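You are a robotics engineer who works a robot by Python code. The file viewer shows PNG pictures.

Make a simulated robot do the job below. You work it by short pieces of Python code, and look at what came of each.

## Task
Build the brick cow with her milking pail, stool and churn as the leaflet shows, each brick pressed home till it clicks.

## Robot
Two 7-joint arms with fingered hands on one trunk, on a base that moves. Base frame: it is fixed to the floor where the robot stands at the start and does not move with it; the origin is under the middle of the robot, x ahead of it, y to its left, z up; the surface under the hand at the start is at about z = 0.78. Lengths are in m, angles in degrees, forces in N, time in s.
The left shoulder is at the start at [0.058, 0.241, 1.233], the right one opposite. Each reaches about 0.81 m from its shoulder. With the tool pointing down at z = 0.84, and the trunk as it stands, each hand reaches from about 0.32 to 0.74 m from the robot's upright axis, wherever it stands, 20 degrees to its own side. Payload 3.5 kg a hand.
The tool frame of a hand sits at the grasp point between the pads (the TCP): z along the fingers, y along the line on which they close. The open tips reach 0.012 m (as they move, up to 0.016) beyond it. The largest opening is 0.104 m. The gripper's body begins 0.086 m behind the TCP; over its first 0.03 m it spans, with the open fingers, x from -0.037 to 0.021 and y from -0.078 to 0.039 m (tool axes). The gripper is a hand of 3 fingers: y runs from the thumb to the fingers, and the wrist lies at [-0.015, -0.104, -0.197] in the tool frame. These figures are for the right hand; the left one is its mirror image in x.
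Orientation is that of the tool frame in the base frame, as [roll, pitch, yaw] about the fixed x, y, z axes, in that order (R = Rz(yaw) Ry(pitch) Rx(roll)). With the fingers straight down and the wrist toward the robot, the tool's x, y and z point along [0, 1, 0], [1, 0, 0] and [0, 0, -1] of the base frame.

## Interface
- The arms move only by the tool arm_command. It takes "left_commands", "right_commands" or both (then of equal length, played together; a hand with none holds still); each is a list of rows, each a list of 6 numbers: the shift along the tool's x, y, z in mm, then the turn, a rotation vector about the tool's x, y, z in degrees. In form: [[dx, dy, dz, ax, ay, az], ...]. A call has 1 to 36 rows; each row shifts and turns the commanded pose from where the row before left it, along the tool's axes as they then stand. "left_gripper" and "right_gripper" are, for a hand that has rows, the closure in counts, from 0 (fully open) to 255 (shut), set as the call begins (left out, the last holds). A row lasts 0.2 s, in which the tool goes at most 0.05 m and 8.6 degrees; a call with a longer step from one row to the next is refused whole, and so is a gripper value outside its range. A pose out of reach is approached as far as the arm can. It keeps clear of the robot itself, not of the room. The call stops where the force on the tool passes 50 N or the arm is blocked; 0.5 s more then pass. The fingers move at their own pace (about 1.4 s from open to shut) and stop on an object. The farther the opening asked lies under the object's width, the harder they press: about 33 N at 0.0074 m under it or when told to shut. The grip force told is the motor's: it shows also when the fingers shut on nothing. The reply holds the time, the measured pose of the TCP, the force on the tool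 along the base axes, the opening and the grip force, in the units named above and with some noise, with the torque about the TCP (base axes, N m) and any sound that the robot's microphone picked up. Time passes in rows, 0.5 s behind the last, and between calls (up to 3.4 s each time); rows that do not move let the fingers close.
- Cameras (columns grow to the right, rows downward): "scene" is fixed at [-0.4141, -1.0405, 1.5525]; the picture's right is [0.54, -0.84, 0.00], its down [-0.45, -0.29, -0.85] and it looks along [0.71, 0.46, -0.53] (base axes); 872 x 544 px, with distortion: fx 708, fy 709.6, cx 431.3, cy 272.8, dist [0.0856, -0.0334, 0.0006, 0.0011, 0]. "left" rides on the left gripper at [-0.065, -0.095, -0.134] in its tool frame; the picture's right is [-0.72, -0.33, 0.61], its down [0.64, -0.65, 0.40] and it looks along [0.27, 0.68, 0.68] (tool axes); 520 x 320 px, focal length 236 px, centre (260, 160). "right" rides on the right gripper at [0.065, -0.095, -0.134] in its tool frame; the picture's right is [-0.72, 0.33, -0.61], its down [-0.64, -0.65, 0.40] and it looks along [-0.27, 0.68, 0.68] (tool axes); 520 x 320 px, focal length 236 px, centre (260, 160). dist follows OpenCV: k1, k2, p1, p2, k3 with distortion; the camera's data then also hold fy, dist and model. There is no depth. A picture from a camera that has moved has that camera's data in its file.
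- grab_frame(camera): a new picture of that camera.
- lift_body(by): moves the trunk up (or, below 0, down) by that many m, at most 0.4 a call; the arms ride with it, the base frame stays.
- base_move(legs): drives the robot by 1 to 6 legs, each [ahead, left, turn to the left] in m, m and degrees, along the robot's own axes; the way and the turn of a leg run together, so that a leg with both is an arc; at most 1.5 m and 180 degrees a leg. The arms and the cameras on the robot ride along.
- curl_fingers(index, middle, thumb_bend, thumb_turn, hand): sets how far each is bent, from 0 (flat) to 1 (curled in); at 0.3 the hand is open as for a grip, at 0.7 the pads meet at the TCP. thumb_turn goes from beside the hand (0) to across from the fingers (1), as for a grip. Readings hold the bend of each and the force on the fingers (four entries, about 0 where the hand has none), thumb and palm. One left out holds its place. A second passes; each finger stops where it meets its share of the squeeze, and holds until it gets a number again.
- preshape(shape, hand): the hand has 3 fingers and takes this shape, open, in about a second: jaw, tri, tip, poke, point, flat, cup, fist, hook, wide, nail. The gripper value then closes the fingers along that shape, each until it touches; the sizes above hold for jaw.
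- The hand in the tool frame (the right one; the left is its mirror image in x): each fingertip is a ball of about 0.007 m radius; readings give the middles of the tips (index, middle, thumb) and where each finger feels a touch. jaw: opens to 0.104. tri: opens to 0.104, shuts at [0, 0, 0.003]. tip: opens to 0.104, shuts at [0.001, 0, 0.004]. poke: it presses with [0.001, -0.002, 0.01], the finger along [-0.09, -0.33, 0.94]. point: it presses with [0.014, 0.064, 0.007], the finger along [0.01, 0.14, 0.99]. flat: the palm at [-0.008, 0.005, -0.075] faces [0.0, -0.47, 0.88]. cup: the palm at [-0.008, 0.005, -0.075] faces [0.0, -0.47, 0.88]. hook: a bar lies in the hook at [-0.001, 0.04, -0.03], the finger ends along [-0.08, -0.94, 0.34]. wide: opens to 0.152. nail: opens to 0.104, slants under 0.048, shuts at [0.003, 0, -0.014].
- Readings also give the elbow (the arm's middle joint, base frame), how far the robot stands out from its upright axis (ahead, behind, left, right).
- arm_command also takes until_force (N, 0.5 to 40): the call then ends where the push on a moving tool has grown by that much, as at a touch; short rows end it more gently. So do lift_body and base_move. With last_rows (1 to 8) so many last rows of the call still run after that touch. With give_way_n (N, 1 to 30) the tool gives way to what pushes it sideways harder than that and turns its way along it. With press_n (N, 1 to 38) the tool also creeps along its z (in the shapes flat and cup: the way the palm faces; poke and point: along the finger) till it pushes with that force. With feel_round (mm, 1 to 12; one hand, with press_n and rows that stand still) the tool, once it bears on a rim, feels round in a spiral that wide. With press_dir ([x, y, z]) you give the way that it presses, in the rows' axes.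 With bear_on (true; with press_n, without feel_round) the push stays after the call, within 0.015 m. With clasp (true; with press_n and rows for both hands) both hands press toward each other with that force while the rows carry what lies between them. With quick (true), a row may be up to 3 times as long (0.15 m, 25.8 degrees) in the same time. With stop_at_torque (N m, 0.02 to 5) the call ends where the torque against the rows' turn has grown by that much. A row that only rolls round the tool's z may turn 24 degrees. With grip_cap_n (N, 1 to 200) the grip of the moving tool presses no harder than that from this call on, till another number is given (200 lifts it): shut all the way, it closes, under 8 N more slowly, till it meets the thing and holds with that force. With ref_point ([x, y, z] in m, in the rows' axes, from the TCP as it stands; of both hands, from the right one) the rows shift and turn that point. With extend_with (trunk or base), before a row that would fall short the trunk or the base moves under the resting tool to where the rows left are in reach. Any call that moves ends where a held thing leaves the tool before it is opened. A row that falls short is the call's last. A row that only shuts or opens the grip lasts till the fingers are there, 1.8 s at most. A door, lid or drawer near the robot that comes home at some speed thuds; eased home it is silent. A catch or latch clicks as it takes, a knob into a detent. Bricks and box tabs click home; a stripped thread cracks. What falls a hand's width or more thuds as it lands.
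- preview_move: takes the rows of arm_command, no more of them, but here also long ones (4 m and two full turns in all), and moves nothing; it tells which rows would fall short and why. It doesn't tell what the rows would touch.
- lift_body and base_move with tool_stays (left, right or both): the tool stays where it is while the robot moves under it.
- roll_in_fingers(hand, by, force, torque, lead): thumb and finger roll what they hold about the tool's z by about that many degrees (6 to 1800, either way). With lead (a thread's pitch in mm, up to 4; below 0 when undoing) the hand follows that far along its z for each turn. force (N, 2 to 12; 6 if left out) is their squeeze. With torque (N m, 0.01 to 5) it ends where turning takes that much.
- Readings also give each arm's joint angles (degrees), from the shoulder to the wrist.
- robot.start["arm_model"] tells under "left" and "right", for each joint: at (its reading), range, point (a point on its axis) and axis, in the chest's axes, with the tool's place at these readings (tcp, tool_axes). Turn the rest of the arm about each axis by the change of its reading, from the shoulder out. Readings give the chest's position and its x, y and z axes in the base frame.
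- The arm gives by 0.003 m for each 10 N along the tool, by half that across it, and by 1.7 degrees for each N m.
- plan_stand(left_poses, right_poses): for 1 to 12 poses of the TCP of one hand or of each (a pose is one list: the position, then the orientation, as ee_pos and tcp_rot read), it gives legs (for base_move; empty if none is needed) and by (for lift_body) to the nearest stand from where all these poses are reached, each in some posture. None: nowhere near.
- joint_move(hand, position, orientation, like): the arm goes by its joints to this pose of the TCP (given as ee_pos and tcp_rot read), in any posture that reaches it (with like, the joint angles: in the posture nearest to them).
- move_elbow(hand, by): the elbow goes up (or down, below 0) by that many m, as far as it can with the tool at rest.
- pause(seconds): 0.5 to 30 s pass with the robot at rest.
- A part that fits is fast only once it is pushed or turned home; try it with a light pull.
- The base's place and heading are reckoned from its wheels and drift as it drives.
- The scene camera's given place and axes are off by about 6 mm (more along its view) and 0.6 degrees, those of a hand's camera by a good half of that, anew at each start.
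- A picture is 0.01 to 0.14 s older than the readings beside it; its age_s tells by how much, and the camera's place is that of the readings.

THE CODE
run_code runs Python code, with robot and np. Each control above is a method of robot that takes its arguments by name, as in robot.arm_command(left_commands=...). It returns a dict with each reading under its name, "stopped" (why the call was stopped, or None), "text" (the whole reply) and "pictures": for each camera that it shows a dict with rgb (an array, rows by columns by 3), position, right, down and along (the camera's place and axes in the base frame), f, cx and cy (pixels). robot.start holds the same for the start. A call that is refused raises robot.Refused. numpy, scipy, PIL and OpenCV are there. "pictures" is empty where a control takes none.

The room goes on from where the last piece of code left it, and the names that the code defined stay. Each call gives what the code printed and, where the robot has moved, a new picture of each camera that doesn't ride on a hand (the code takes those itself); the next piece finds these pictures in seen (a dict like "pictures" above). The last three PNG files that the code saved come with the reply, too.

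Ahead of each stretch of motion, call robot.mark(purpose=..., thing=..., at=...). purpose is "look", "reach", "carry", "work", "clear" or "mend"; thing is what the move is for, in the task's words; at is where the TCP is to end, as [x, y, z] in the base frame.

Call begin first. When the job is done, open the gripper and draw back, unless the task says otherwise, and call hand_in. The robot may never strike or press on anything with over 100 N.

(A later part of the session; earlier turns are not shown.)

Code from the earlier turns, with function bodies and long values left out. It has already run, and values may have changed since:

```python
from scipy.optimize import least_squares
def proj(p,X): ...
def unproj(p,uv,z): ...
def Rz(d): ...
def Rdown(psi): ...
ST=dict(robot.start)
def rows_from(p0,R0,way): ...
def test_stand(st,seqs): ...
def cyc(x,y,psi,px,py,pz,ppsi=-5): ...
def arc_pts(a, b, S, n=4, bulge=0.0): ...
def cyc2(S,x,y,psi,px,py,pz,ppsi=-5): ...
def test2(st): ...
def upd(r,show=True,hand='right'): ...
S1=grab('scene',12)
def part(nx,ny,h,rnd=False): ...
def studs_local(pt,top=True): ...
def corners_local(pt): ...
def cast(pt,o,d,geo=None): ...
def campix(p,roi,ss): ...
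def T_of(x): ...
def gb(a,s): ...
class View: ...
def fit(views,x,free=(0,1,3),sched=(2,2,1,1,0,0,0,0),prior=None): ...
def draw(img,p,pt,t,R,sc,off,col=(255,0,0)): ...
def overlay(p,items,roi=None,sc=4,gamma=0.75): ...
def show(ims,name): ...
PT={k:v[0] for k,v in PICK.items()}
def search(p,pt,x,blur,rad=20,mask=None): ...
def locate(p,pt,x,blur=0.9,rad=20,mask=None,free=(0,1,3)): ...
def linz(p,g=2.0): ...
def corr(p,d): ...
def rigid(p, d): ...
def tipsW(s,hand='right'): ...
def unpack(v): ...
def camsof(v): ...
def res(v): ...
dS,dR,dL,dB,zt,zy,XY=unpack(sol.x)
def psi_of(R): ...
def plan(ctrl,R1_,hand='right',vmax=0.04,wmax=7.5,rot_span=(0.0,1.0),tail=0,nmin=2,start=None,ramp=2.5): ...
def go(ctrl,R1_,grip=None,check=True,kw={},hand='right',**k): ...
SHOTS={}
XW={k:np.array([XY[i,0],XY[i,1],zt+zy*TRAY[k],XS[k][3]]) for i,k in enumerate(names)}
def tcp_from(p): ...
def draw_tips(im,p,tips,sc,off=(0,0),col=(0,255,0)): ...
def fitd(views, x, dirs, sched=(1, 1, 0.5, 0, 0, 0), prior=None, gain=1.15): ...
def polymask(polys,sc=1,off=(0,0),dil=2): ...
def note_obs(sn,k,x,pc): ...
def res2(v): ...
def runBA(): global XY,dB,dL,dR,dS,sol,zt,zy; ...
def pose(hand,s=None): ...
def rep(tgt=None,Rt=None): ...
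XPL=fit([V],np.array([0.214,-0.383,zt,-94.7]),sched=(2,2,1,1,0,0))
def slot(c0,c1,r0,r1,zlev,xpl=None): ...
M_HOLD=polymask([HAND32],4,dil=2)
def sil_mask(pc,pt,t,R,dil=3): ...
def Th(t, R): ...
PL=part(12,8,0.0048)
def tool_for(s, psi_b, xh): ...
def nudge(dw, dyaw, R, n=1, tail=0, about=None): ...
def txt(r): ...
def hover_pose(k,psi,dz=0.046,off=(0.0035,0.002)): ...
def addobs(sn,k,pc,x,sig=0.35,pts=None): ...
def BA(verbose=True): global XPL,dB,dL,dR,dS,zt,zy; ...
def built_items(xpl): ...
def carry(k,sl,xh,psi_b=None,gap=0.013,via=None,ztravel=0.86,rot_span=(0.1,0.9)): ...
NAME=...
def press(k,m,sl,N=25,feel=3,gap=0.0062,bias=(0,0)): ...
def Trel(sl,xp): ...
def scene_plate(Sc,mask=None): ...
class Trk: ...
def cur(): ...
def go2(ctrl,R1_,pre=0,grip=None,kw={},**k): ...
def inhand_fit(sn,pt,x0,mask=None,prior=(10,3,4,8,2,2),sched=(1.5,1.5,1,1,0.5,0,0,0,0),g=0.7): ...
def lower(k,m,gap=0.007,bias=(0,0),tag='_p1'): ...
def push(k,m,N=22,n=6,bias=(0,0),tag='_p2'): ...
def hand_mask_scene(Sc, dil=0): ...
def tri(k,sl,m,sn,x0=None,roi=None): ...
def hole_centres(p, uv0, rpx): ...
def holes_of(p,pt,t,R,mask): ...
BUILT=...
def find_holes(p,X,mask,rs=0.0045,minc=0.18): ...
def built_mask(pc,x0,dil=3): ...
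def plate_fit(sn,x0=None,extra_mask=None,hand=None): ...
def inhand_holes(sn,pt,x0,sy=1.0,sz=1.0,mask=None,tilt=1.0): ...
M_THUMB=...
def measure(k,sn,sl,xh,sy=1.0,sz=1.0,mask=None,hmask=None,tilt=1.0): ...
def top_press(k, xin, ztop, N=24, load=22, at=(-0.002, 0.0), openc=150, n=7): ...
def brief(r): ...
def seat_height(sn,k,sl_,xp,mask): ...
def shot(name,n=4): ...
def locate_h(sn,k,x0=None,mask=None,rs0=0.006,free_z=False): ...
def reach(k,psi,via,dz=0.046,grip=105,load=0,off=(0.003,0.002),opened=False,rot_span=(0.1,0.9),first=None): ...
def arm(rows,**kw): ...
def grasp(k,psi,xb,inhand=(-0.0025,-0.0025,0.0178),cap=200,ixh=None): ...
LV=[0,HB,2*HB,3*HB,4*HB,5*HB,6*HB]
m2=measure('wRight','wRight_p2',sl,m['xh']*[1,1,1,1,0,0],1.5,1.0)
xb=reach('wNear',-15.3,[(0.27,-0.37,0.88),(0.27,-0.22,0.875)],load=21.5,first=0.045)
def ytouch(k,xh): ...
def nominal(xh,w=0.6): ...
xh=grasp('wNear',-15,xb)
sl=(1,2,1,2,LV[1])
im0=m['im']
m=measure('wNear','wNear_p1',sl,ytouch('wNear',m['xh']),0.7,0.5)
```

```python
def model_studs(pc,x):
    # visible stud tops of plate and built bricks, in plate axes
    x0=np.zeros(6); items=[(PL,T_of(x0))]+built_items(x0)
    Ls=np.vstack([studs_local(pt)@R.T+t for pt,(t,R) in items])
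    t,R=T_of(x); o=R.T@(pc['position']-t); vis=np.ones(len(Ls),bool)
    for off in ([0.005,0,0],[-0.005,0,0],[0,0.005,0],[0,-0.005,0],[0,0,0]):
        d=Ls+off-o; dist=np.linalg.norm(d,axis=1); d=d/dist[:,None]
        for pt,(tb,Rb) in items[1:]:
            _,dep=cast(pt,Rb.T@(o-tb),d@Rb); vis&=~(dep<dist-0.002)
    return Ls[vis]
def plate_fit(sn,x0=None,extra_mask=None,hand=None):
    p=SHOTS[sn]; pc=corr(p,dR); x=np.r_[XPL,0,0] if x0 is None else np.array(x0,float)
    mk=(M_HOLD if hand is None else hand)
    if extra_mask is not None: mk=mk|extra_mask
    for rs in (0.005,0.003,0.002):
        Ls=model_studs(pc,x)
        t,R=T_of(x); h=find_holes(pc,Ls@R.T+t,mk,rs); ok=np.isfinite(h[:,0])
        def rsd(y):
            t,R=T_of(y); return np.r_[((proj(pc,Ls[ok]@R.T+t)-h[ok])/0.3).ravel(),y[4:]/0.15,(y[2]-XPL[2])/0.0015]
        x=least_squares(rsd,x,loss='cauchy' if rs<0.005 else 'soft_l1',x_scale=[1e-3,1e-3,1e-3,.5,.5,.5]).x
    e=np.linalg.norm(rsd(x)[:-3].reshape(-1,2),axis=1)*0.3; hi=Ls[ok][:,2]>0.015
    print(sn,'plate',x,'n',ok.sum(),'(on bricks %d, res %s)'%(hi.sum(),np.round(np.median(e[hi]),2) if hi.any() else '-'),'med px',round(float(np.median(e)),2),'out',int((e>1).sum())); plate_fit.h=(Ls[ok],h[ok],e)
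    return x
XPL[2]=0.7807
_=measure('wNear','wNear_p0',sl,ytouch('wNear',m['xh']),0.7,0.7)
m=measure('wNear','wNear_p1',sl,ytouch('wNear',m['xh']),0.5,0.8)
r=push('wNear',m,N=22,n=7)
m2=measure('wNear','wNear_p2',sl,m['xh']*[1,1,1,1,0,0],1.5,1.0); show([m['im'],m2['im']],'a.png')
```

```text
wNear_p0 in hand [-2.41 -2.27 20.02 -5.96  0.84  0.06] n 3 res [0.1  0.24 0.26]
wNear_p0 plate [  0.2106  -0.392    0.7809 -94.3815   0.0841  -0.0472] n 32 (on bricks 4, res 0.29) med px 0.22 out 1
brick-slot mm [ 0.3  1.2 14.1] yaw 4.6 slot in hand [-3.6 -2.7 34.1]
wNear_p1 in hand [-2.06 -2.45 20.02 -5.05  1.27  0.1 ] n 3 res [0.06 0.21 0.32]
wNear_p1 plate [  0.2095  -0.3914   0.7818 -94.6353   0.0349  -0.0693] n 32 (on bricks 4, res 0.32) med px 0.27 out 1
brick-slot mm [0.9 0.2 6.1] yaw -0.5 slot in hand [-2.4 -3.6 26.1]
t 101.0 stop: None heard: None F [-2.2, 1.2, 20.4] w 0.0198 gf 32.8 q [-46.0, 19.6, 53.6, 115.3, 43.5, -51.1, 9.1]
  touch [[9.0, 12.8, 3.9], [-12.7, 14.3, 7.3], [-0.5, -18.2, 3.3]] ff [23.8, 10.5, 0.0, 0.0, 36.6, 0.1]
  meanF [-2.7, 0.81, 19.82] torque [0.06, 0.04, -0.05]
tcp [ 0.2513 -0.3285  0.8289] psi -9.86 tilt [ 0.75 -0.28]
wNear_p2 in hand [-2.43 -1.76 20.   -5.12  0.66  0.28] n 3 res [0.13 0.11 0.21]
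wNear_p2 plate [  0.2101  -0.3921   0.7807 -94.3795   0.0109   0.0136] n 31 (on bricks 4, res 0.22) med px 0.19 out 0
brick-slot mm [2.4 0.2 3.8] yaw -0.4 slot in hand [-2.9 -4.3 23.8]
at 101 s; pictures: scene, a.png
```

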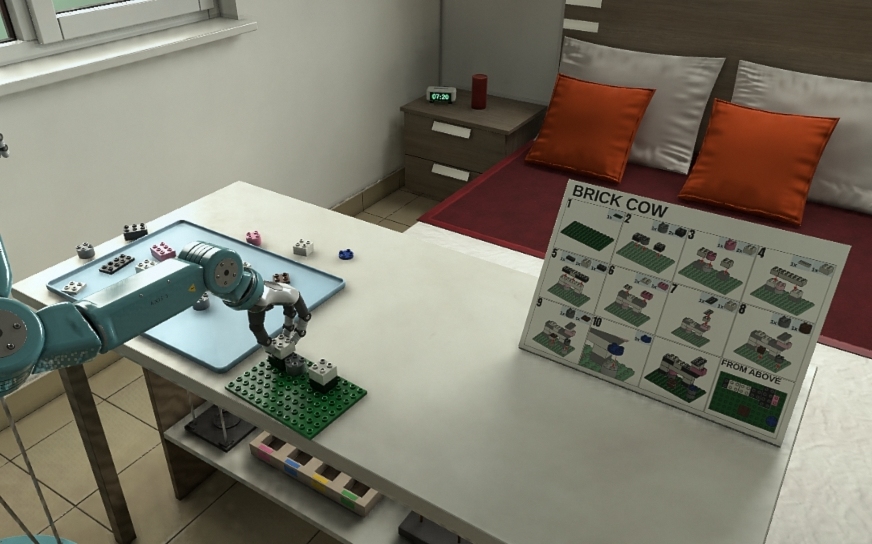

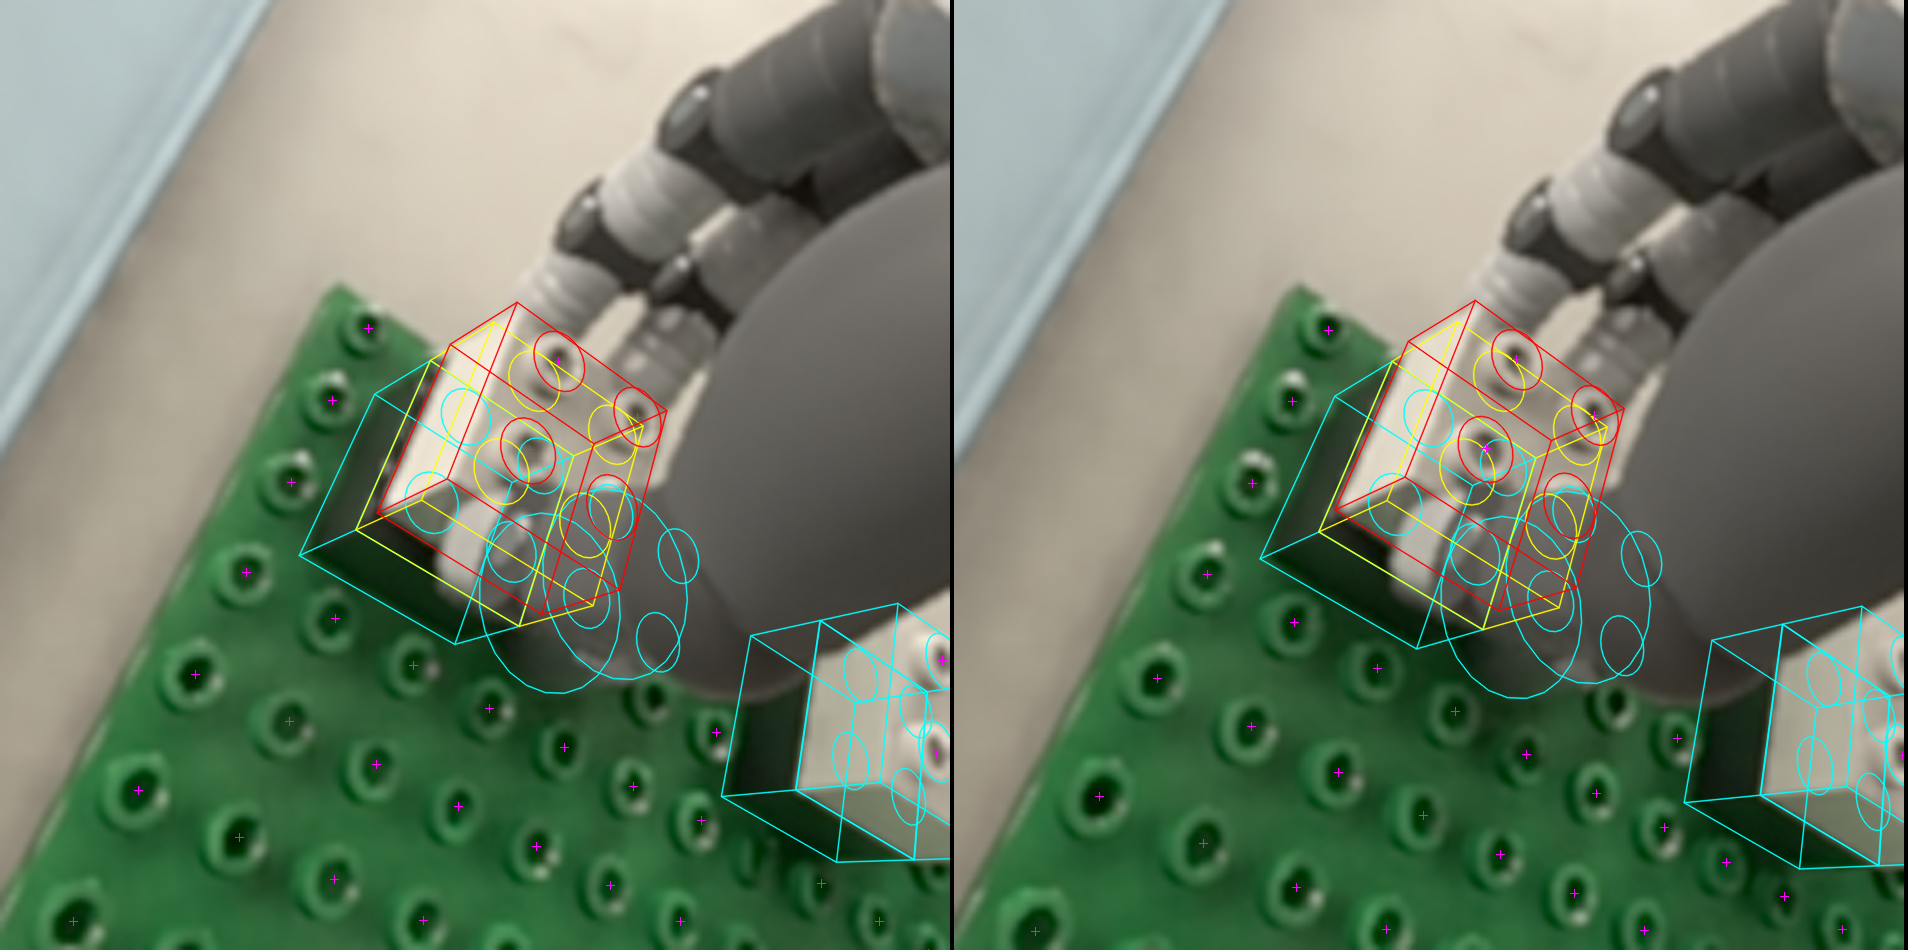

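```python
def at_contact(sn,m,z=0.0044):
    pc=corr(SHOTS[sn],dR); tb=m['t']+m['R']@np.array(m['xh'][:3]); rd=tb+[0,0,0.022]-pc['position']
    s=(z-m['d'][2])/rd[2]; return m['d']+s*rd, m['xh'][:3]+m['R'].T@(s*rd)
d,xin=at_contact('wNear_p2',m2); print(d*1000,xin*1000)
robot.mark(purpose='mend',thing=NAME['wNear'],at=[0.249,-0.329,0.824])
F=np.array(ST['right_contact_force'])
r=arm([[0,0,-6,0,0,0]]+nudge([-d[0]+0.0002,-d[1],0.002],0,m2['R'])); brief(r)
shot('wNear_p3',4); m=measure('wNear','wNear_p3',sl,np.r_[xin,m2['xh'][3],0,0],3,0.2); show(m['im'],'a.png')
```

```text
[1.998  0.5494 4.4   ] [-2.1352 -2.1829 19.4013]
t 101.7 stop: None heard: None F [2.0, 0.1, 7.9] w 0.0191 gf 32.4 q [-46.4, 19.4, 53.9, 115.7, 43.9, -51.3, 9.1]
  touch [[8.8, 13.8, 5.1], [-13.4, 15.0, 7.0], [0.1, -17.7, 3.1]] ff [23.2, 10.6, 0.1, 0.0, 32.0, 0.0]
wNear_p3 in hand [-1.73 -2.31 19.42 -5.56  1.44 -0.08] n 3 res [0.06 0.43 0.41]
wNear_p3 plate [  0.2101  -0.3916   0.7804 -94.3585  -0.0007  -0.0695] n 32 (on bricks 4, res 0.26) med px 0.24 out 0
brick-slot mm [1.3 0.8 5.2] yaw 0.1 slot in hand [-2.7 -3.9 24.6]
at 102 s; pictures: scene, a.png
```

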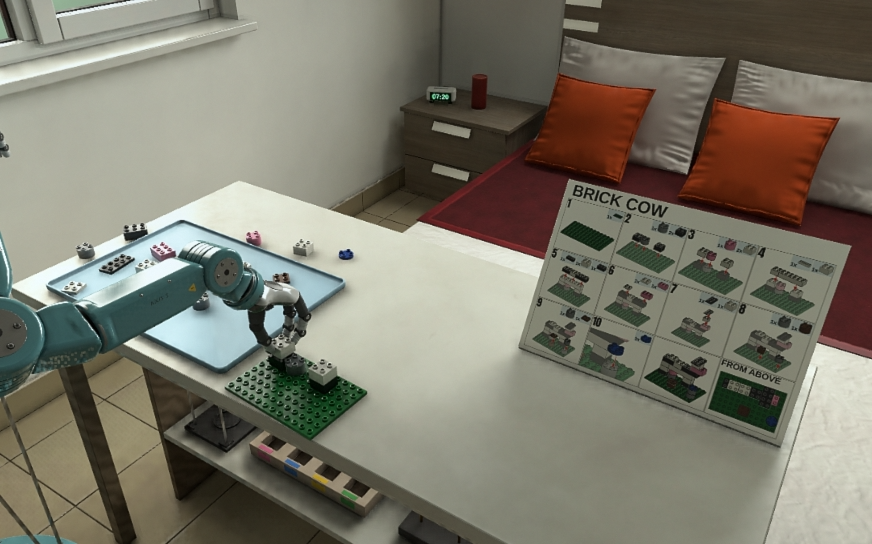

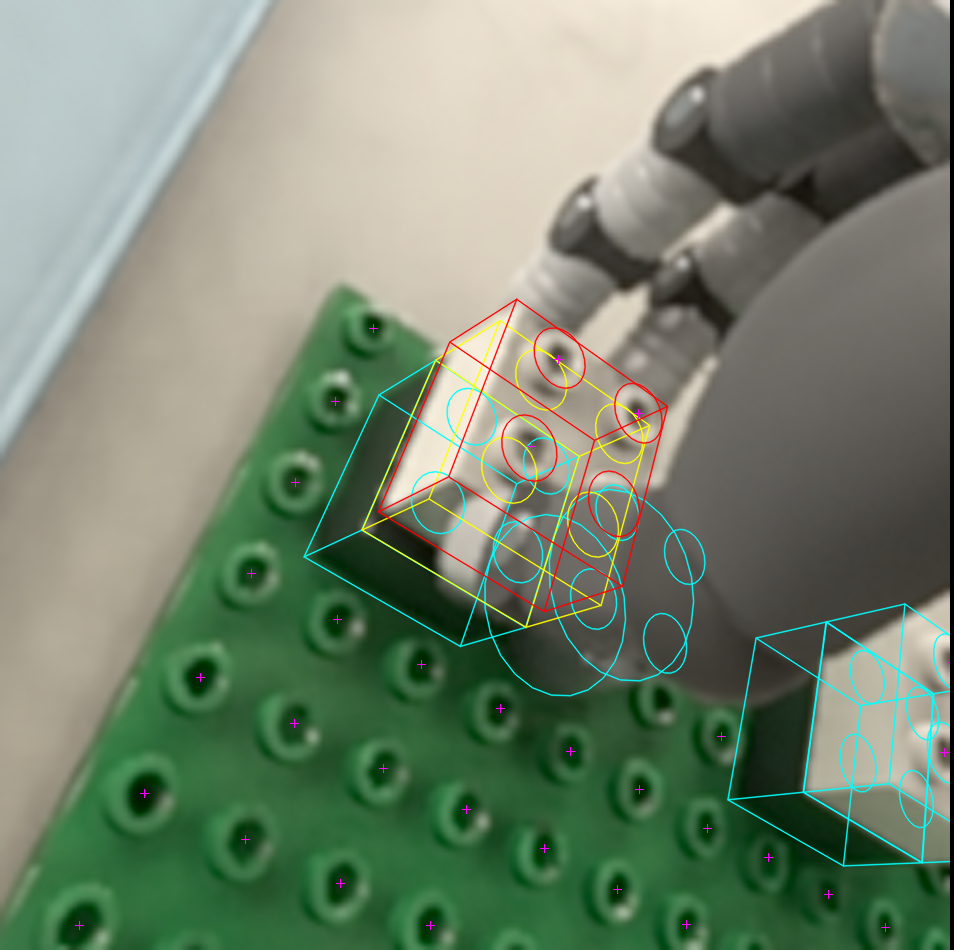

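```python
r=arm([[0,0,-4,0,0,0],[0,0,-3,0,0,0]]); brief(r)
shot('wNear_p4',4); m=measure('wNear','wNear_p4',sl,m['xh']*[1,1,1,1,0,0],3,0.2)
x,a,b=tri('wNear',sl,m,'wNear_p4'); show([m['im'],a],'a.png')
```

```text
t 102.6 stop: None heard: None F [-0.2, -0.4, 0.0] w 0.019 gf 32.9 q [-47.1, 19.5, 54.5, 116.4, 44.4, -52.2, 9.3]
  touch [[9.6, 13.2, 4.2], [-11.3, 14.8, 5.2], [-0.5, -17.7, 3.6]] ff [21.5, 10.4, 0.0, 0.0, 31.8, 0.0]
wNear_p4 in hand [-1.54 -2.41 19.43 -6.73  1.7   0.23] n 3 res [0.17 0.24 0.42]
wNear_p4 plate [  0.2088  -0.3923   0.7808 -94.2387   0.0262  -0.0483] n 34 (on bricks 4, res 0.33) med px 0.18 out 1
brick-slot mm [-0.6  0.7  8.7] yaw 1.1 slot in hand [-2.  -2.1 28.1]
scene plate [  0.2084  -0.3925   0.7807 -94.4516] 0.73
tri (plate axes: x right, y away) [ 0.3 -0.1  7.4  1.3 -1.5  1.7] 0.78 0.89
at 103 s; pictures: scene, a.png
```

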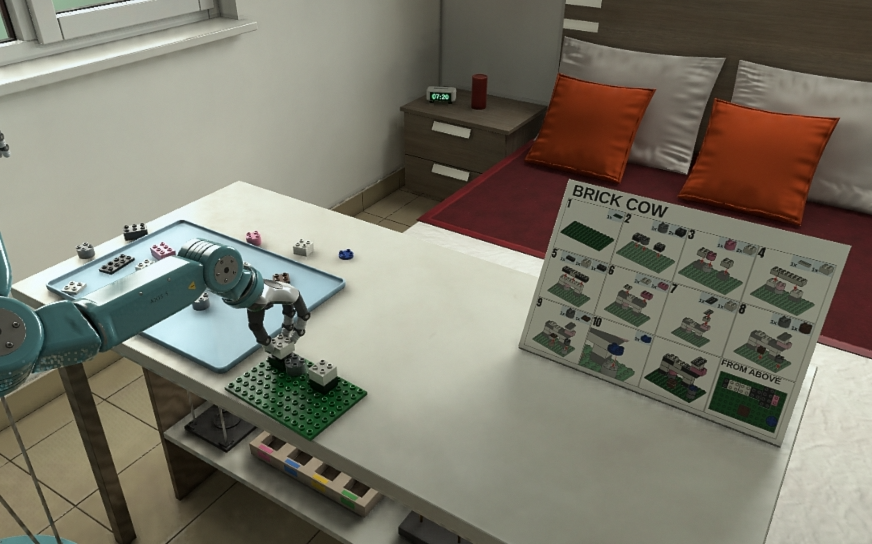

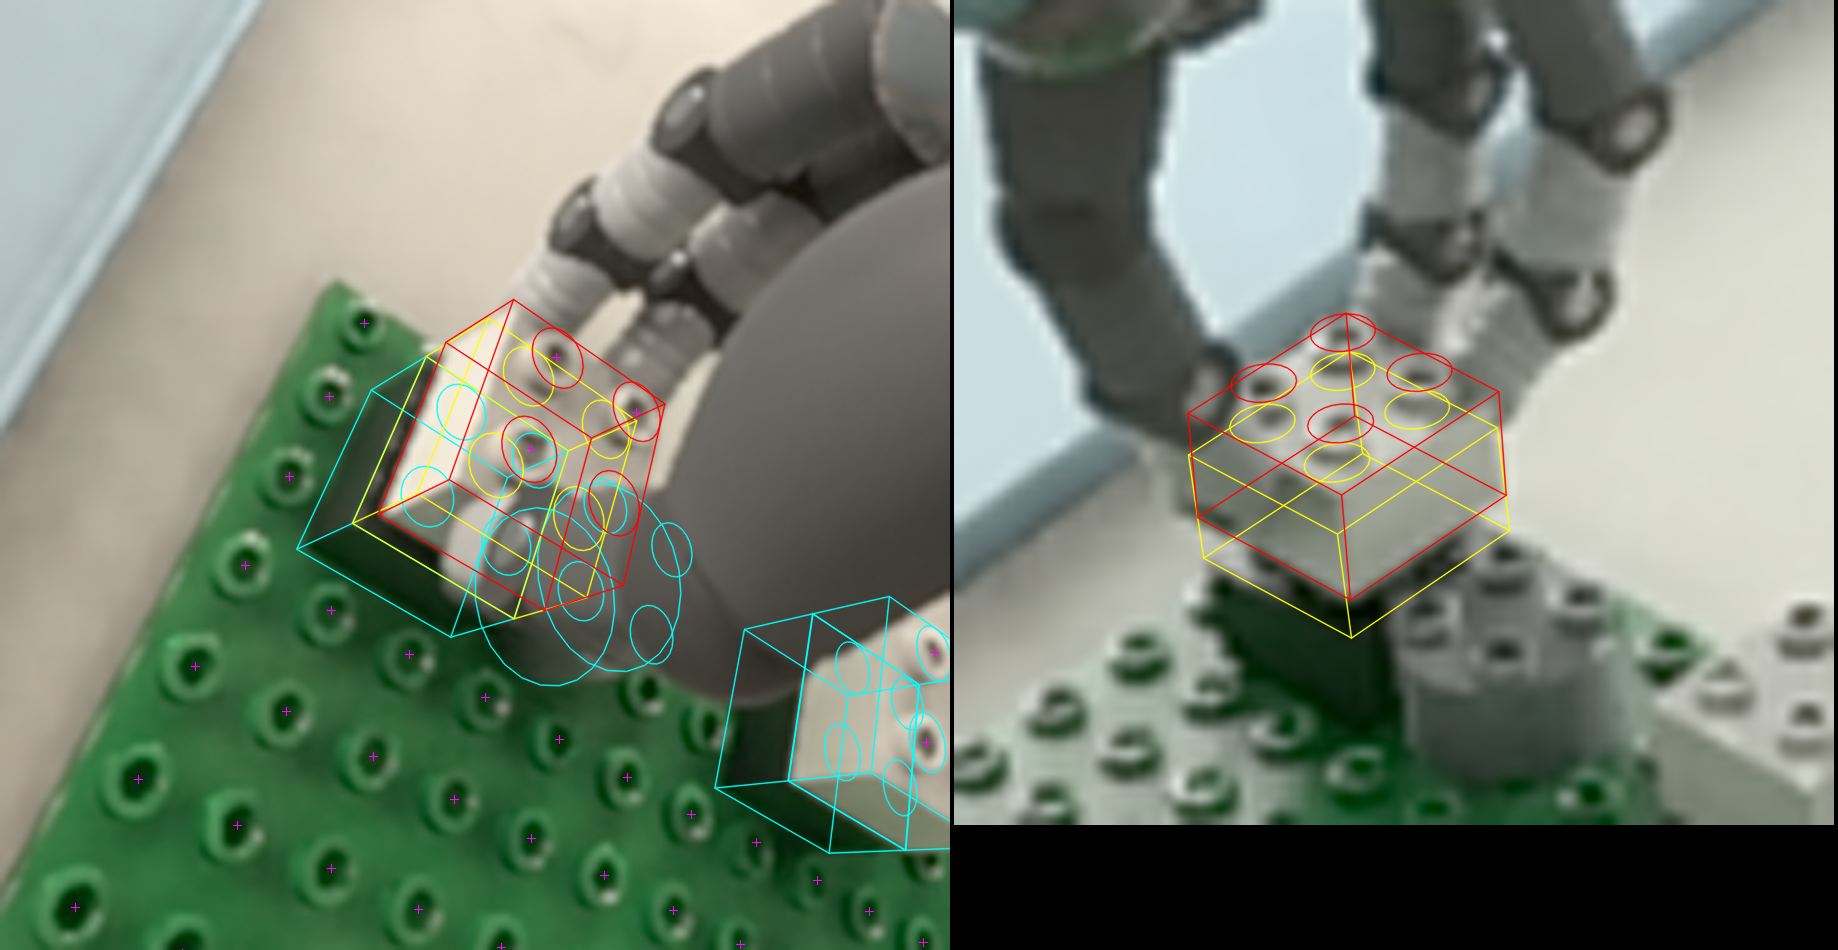

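```python
m['d']=np.array([0.0,0.0001,0.008])
r=push('wNear',m,N=22,n=7,tag='_p5')
m2=measure('wNear','wNear_p5',sl,m['xh']*[1,1,1,1,0,0],1.5,1.0); show([m2['im']],'a.png')
```

```text
t 104.1 stop: None heard: click F [-6.1, -0.1, 23.8] w 0.0196 gf 32.8 q [-45.7, 18.9, 53.3, 114.8, 42.9, -50.9, 9.4]
  touch [[9.5, 12.1, 3.5], [-11.7, 13.9, 6.4], [-0.9, -19.4, 2.7]] ff [22.2, 10.6, 0.1, 0.1, 38.4, 0.0]
  meanF [-3.77, 0.25, 15.58] torque [0.01, 0.0, -0.02]
tcp [ 0.2485 -0.3302  0.8253] psi -10.74 tilt [ 0.7  -0.17]
wNear_p5 in hand [-2.41 -2.53 19.63 -7.09  0.98  0.17] n 3 res [0.19 0.28 0.32]
wNear_p5 plate [  0.2088  -0.3938   0.7817 -94.3276   0.0985  -0.121 ] n 33 (on bricks 4, res 0.28) med px 0.25 out 1
brick-slot mm [ 0.1  0.3 -0.3] yaw 0.7 slot in hand [-2.6 -2.8 19.4]
at 104 s; pictures: scene, a.png
```

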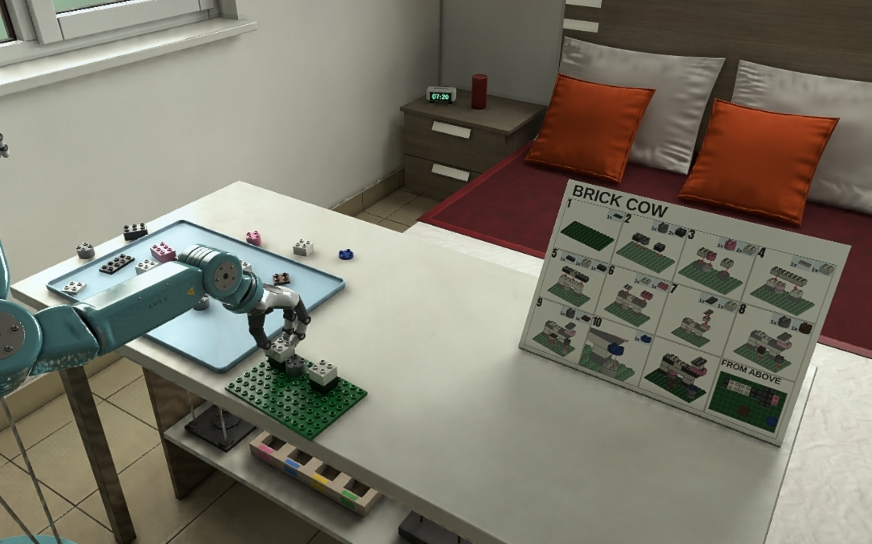

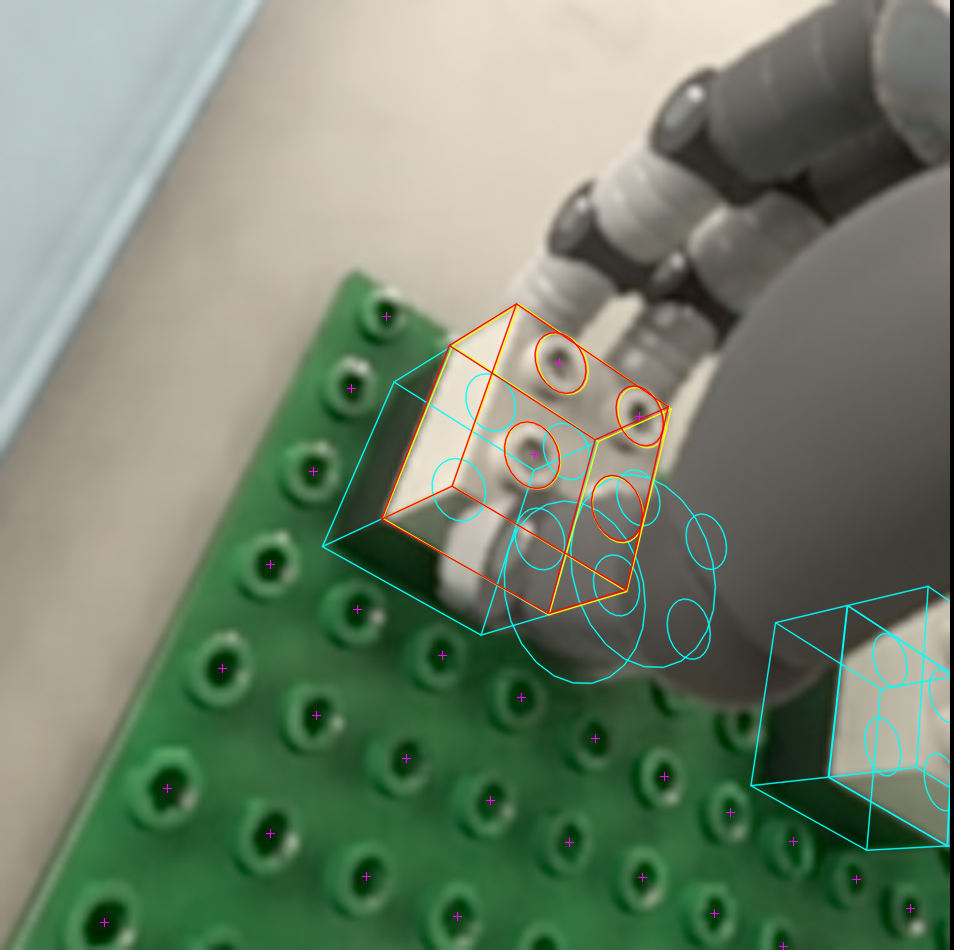

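```python
BUILT.append(('wNear',)+sl); XPL[[0,1,3]]=m2['xp'][[0,1,3]]
def reach(k,psi,via,dz=0.046,grip=105,load=0,off=(0.003,0.002),opened=False,rot_span=(0.1,0.9),first=None,fit_=True):
    tgt,Rg=hover_pose(k,psi,dz,off)
    t,R=cur(); u=0.55*load
    robot.mark(purpose='clear',thing=NAME[BUILT[-1][0]],at=[float(t[0]),float(t[1]),float(t[2]+0.03)])
    if not opened: r=arm([[0,0,-0.45*u,0,0,0],[0,0,-0.45*u,0,0,0],[0,0,-0.1*u-5,0,0,0]],right_gripper=grip); brief(r)
    else: r=arm([[0,0,-u,0,0,0],[0,0,-8,0,0,0]])
    robot.mark(purpose='reach',thing=NAME[k],at=[float(tgt[0]),float(tgt[1]),float(tgt[2]-dz)])
    t,R=cur()
    r=go2([(t[0],t[1],t[2]+(0.04 if first is None else first))]+list(via)+[(tgt[0],tgt[1],tgt[2]+0.025),tgt],Rg,grip=grip,tail=1,rot_span=rot_span); brief(r); rep(tgt,Rg)
    shot(k+'_h'); x=locate_h(k+'_h',k); locate_h(k+'_h',k,free_z=True)
    show(overlay(corr(SHOTS[k+'_h'],dR),[(PT[k],x)],(100,110,340,320),4),'a.png')
    return x
XW['pinkR'][3]=57
xb=reach('pinkR',57,[(0.30,-0.29,0.885),(0.47,-0.10,0.885)],load=23,first=0.045,grip=135,off=(0.001,0.002))
```

```text
t 105.2 stop: None heard: None F [-0.8, 0.1, -0.2] w 0.0434 gf 0.1 q [-46.6, 19.2, 54.4, 116.4, 43.7, -52.5, 10.1]
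  rows 16 dev [[0.2, 1.3, -1.0], [1.5, 1.6, 1.9]]
t 108.7 stop: None heard: None F [-0.1, 0.1, 0.2] w 0.0495 gf 0.1 q [41.4, 42.3, -19.6, 59.2, 68.3, -60.2, -40.7]
tcp [0.5288 0.0132 0.8449] psi 57.09 tilt [0.23 0.05] err mm [0.8 1.3 0.4] rot err [ 0.05 -0.23  0.09]
pinkR_h pinkR [ 0.5289  0.0086  0.7803 56.0924] d [ 1.1 -1.  -0.  -0.9] n 3 res [0.05 0.14 0.06]
pinkR_h pinkR [ 0.5297  0.009   0.7791 56.0811] d [ 1.9 -0.7 -1.2 -0.9] n 3 res [0.04 0.06 0.07]
at 109 s; pictures: scene, a.png
```

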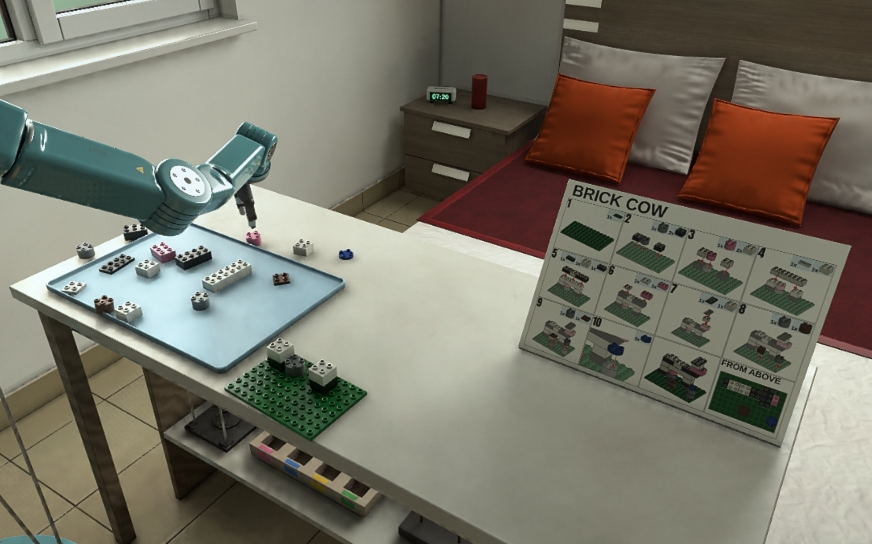

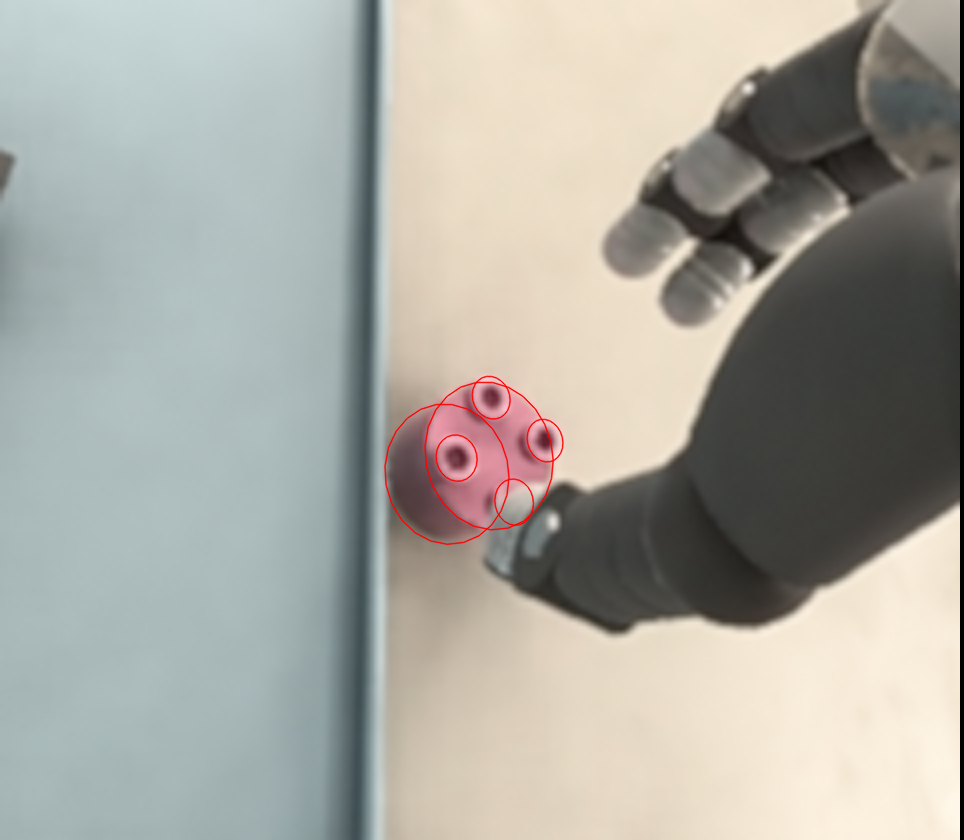

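```python
pc=corr(SHOTS['pinkR_h'],dR); Sc=corr(S1,dS)
for z in (0.788,0.792,0.796,0.80):
    print(z,unproj(pc,[[196.3,215],[195.3,280]],z)[:,:2].round(4).tolist(), unproj(Sc,[[40+900/4,170+313/4],[40+700/4,170+241/4]],z)[:,:2].round(4).tolist())
print(ST['right_fingertips'])
show([overlay(Sc,[],(215,215,295,265),12),overlay(Sc,[],(190,345,250,385),12)],'a.png')
```

```text
0.788 [[0.51, 0.0176], [0.5091, -0.0335]] [[0.5148, -0.0356], [0.5155, 0.1144]]
0.792 [[0.5081, 0.0165], [0.5073, -0.0336]] [[0.5098, -0.041], [0.5105, 0.1082]]
0.796 [[0.5063, 0.0155], [0.5055, -0.0336]] [[0.5049, -0.0464], [0.5056, 0.1021]]
0.8 [[0.5044, 0.0144], [0.5036, -0.0336]] [[0.4999, -0.0517], [0.5006, 0.0959]]
[[0.0053, 0.0322, 0.0041], [-0.0111, 0.0313, 0.0042], [0.0, -0.0332, 0.0026]]
at 109 s; pictures: a.png
```

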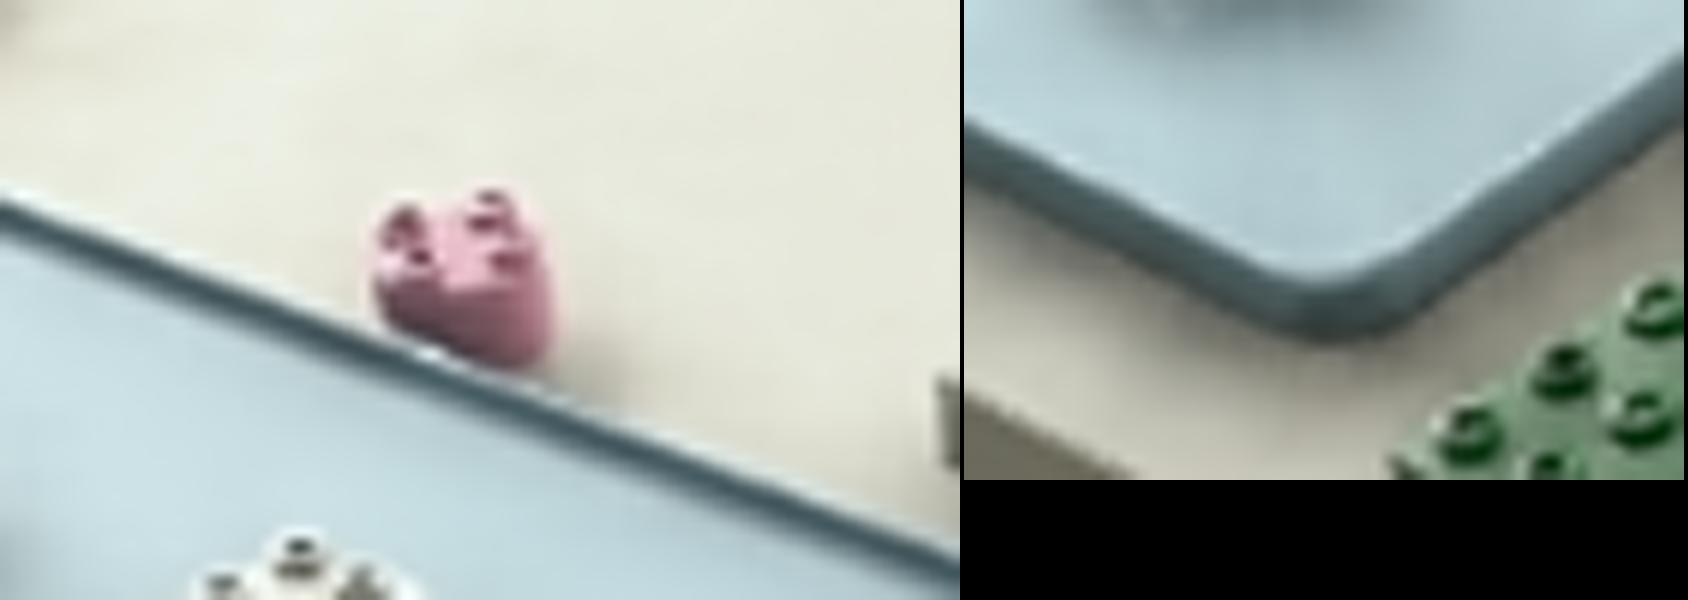

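```python
def grasp(k,psi,xb,inhand=(-0.0025,-0.0025,0.0178),cap=200,delta=0,grip=None,kw={},hm=None):
    t,R=cur(); per=90
    psi=xb[3]+per*np.round((psi-xb[3])/per)+delta; Rg=Rdown(psi)
    tg=xb[:3]-Rg@np.array(inhand)
    r=go2([(tg[0],tg[1],tg[2]+0.5*(t[2]-tg[2])),(tg[0],tg[1],tg[2]+0.008),tg],Rg,vmax=0.022,rot_span=(0,0.6),grip=grip,kw=kw); brief(r); rep(tg,Rg)
    if r['stopped']: raise RuntimeError('stopped')
    shot(k+'_g0',3)
    r=arm([[0]*6],right_gripper=255,grip_cap_n=cap); brief(r); t,R=cur()
    shot(k+'_g1',4)
    zin=t[2]-xb[2]; tc=r.get('right_touch'); yin=inhand[1]; sy=2.0
    if tc and all(a is not None for a in tc) and not PT[k]['rnd']: yin=((tc[0][1]+tc[1][1])/2+tc[2][1])/2-0.0004; sy=0.7
    print('  expected in-hand y,z',round(yin*1000,1),round(zin*1000,1),'dev',arm.dev)
    xh=inhand_holes(k+'_g1',PT[k],np.array([inhand[0],yin,zin,delta,0,0]),sy,0.6,hm)
    t,R=tcp_from(SHOTS[k+'_g1']); grasp.im=overlay(corr(SHOTS[k+'_g1'],dR),[(PT[k],Th(t,R)(xh))],(140,120,330,310),5,gamma=0.7)
    return xh
xh=grasp('pinkR',57,xb,inhand=(-0.0008,-0.0025,0.0185),cap=26,delta=4,grip=154,kw=dict(until_force=5))
show([overlay(corr(SHOTS['pinkR_g0'],dR),[],(140,120,330,310),5),grasp.im],'a.png')
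```

```text
rows 5 dev [[-0.4, -2.1, 0.3], [0.5, -1.7, -0.1]]
t 110.9 stop: None heard: None F [0.6, -0.3, 1.3] w 0.0393 gf 0.1 q [44.0, 37.5, -19.5, 45.2, 71.4, -57.3, -54.8]
tcp [0.5295 0.0102 0.7989] psi 60.03 tilt [-0.06 -0.02] err mm [ 0. -1.  0.] rot err [-0.02  0.06 -0.06]
t 112.0 stop: None heard: None F [-0.9, -0.4, -0.4] w 0.0246 gf 16.3 q [44.0, 37.5, -19.5, 45.3, 71.3, -57.3, -54.7]
  touch [[4.6, 14.3, 4.6], [-8.3, 12.1, 4.3], [-0.2, -17.2, 3.3]] ff [6.6, 2.4, 0.0, 0.0, 9.2, 0.0]
  expected in-hand y,z -2.5 18.7 dev [[-0.3, -1.0, 0.6], [0.6, -0.6, 0.2]]
pinkR_g1 in hand [ 0.78 -1.91 18.44  3.26  0.28  0.13] n 4 res [0.14 2.43 0.13 0.22]
at 112 s; pictures: scene, a.png
```

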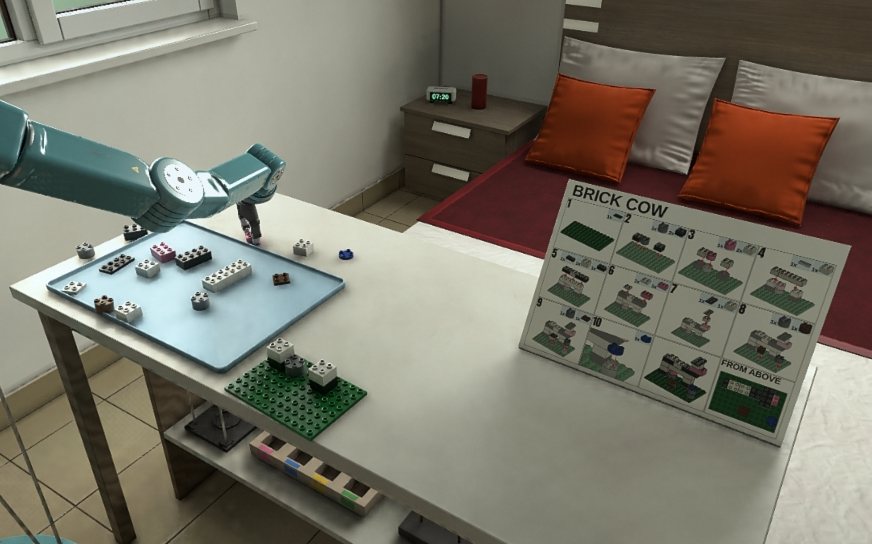

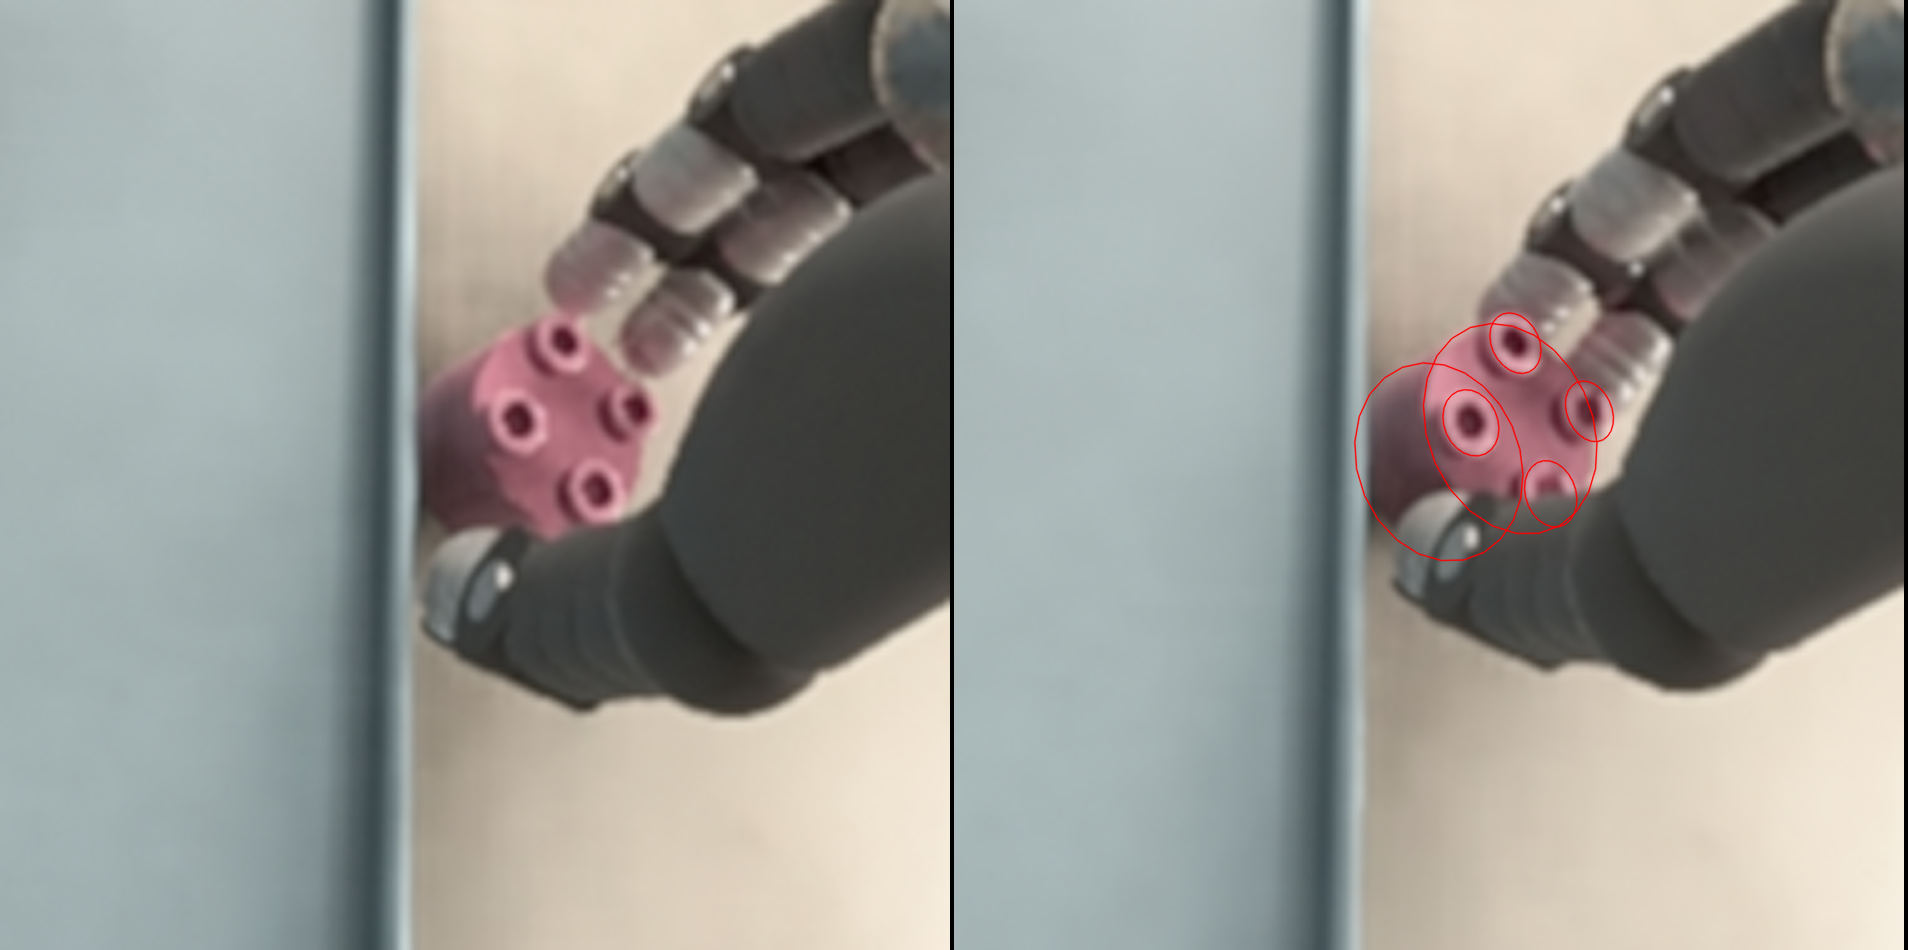

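```python
def inhand_holes(sn,pt,x0,sy=1.0,sz=1.0,mask=None,tilt=1.0):
    p=SHOTS[sn]; pc=corr(p,dR); t,R=tcp_from(p); f=Th(t,R); x=np.array(x0,float); x0=x.copy(); Ls=studs_local(pt)
    mk=M_THUMB if mask is None else mask
    def rsd(y):
        tb,Rb=f(y); return np.r_[((proj(pc,Ls[ok]@Rb.T+tb)-h[ok])/0.3).ravel(),(y[1]-x0[1])/(sy*1e-3),(y[2]-x0[2])/(sz*1e-3),(y[4:]-x0[4:])/tilt]
    for rs in (0.0055,0.0025,0.002):
        tb,Rb=f(x); h=find_holes(pc,Ls@Rb.T+tb,mk,rs,0.12); ok=np.isfinite(h[:,0])
        x=least_squares(rsd,x,loss='soft_l1',x_scale=[1e-3,1e-3,1e-3,1,1,1]).x
    while True:
        e=np.linalg.norm(rsd(x)[:-4].reshape(-1,2),axis=1)*0.3
        if e.max()<0.8 or ok.sum()<=3: break
        ok[np.where(ok)[0][e.argmax()]]=False; x=least_squares(rsd,x,loss='soft_l1',x_scale=[1e-3,1e-3,1e-3,1,1,1]).x
    print(sn,'in hand',(x*[1e3,1e3,1e3,1,1,1]).round(2),'n',ok.sum(),'res',e.round(2)); inhand_holes.h=h[ok]; inhand_holes.ok=ok.sum()>=3 and e.max()<0.9
    return x
sl=(3,4,1,2,LV[1]); xh[4:]=0
carry('pinkR',sl,xh,gap=0.029,via=[(0.49,-0.08,0.87),(0.33,-0.32,0.89)])
m=measure('pinkR','pinkR_p0',sl,xh,2,0.5); im0=m['im']
assert np.abs(m['d'][:2]).max()<0.008 and abs(m['dy'])<12 and inhand_holes.ok
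XPL[[0,1,3]]=m['xp'][[0,1,3]]
lower('pinkR',m,gap=0.0088,bias=(-0.0007,-0.0003))
m=measure('pinkR','pinkR_p1',sl,m['xh']*[1,1,1,1,0,0],2,0.5); show([im0,m['im']],'a.png')
x,a,b=tri('pinkR',sl,m,'pinkR_p1'); show([a,b],'b.png')
```

```text
rows 17 dev [[-1.6, -0.1, 1.1], [-1.0, -0.8, 0.8]]
t 115.7 stop: None heard: None F [0.1, 1.1, -0.1] w 0.0207 gf 26.6 q [-47.3, 21.3, 63.2, 109.4, 61.9, -55.3, -12.5]
  touch [[4.8, 15.1, 3.5], [-7.8, 13.0, 4.2], [0.4, -15.6, 3.4]] ff [17.9, 8.1, 0.0, 0.0, 24.8, 0.0]
tcp [ 0.2438 -0.3655  0.8533] psi -1.24 tilt [-0.24  0.02] err mm [-1.2 -0.4  0.8] rot err [ 0.02  0.24 -0.18]
pinkR_p0 in hand [ 1.51 -0.92 18.36  2.4  -0.26 -0.43] n 3 res [0.17 0.09 0.12]
pinkR_p0 plate [  0.208   -0.3922   0.781  -93.885    0.0299  -0.024 ] n 49 (on bricks 5, res 0.12) med px 0.19 out 0
brick-slot mm [ 0.9 -1.7 29.6] yaw 0.2 slot in hand [ 3.  -1.6 48. ]
t 117.0 stop: None heard: None F [-0.6, -1.0, -0.1] w 0.0207 gf 26.5 q [-45.8, 20.6, 60.6, 107.1, 60.6, -53.1, -14.0]
  touch [[5.1, 14.6, 3.5], [-7.8, 12.9, 3.8], [-0.3, -15.7, 3.5]] ff [17.7, 8.2, 0.0, 0.0, 24.9, 0.0]
  dev [[0.7, -0.9, -0.9], [1.6, 0.8, 1.2]]
pinkR_p1 in hand [ 1.56 -0.96 18.32  2.38 -0.4  -0.49] n 3 res [0.18 0.11 0.17]
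pinkR_p1 plate [  0.2077  -0.3931   0.7805 -93.9876   0.0782   0.0017] n 45 (on bricks 3, res 0.26) med px 0.18 out 1
brick-slot mm [0.5 0.3 9.3] yaw 0.2 slot in hand [ 1.1 -1.3 27.6]
scene plate [  0.2072  -0.3933   0.7807 -94.1797] 0.78
tri (plate axes: x right, y away) [ 0.9  1.3  8.2  0.   0.1 -1.9] 0.76 0.71
at 117 s; pictures: scene, a.png, b.png
```

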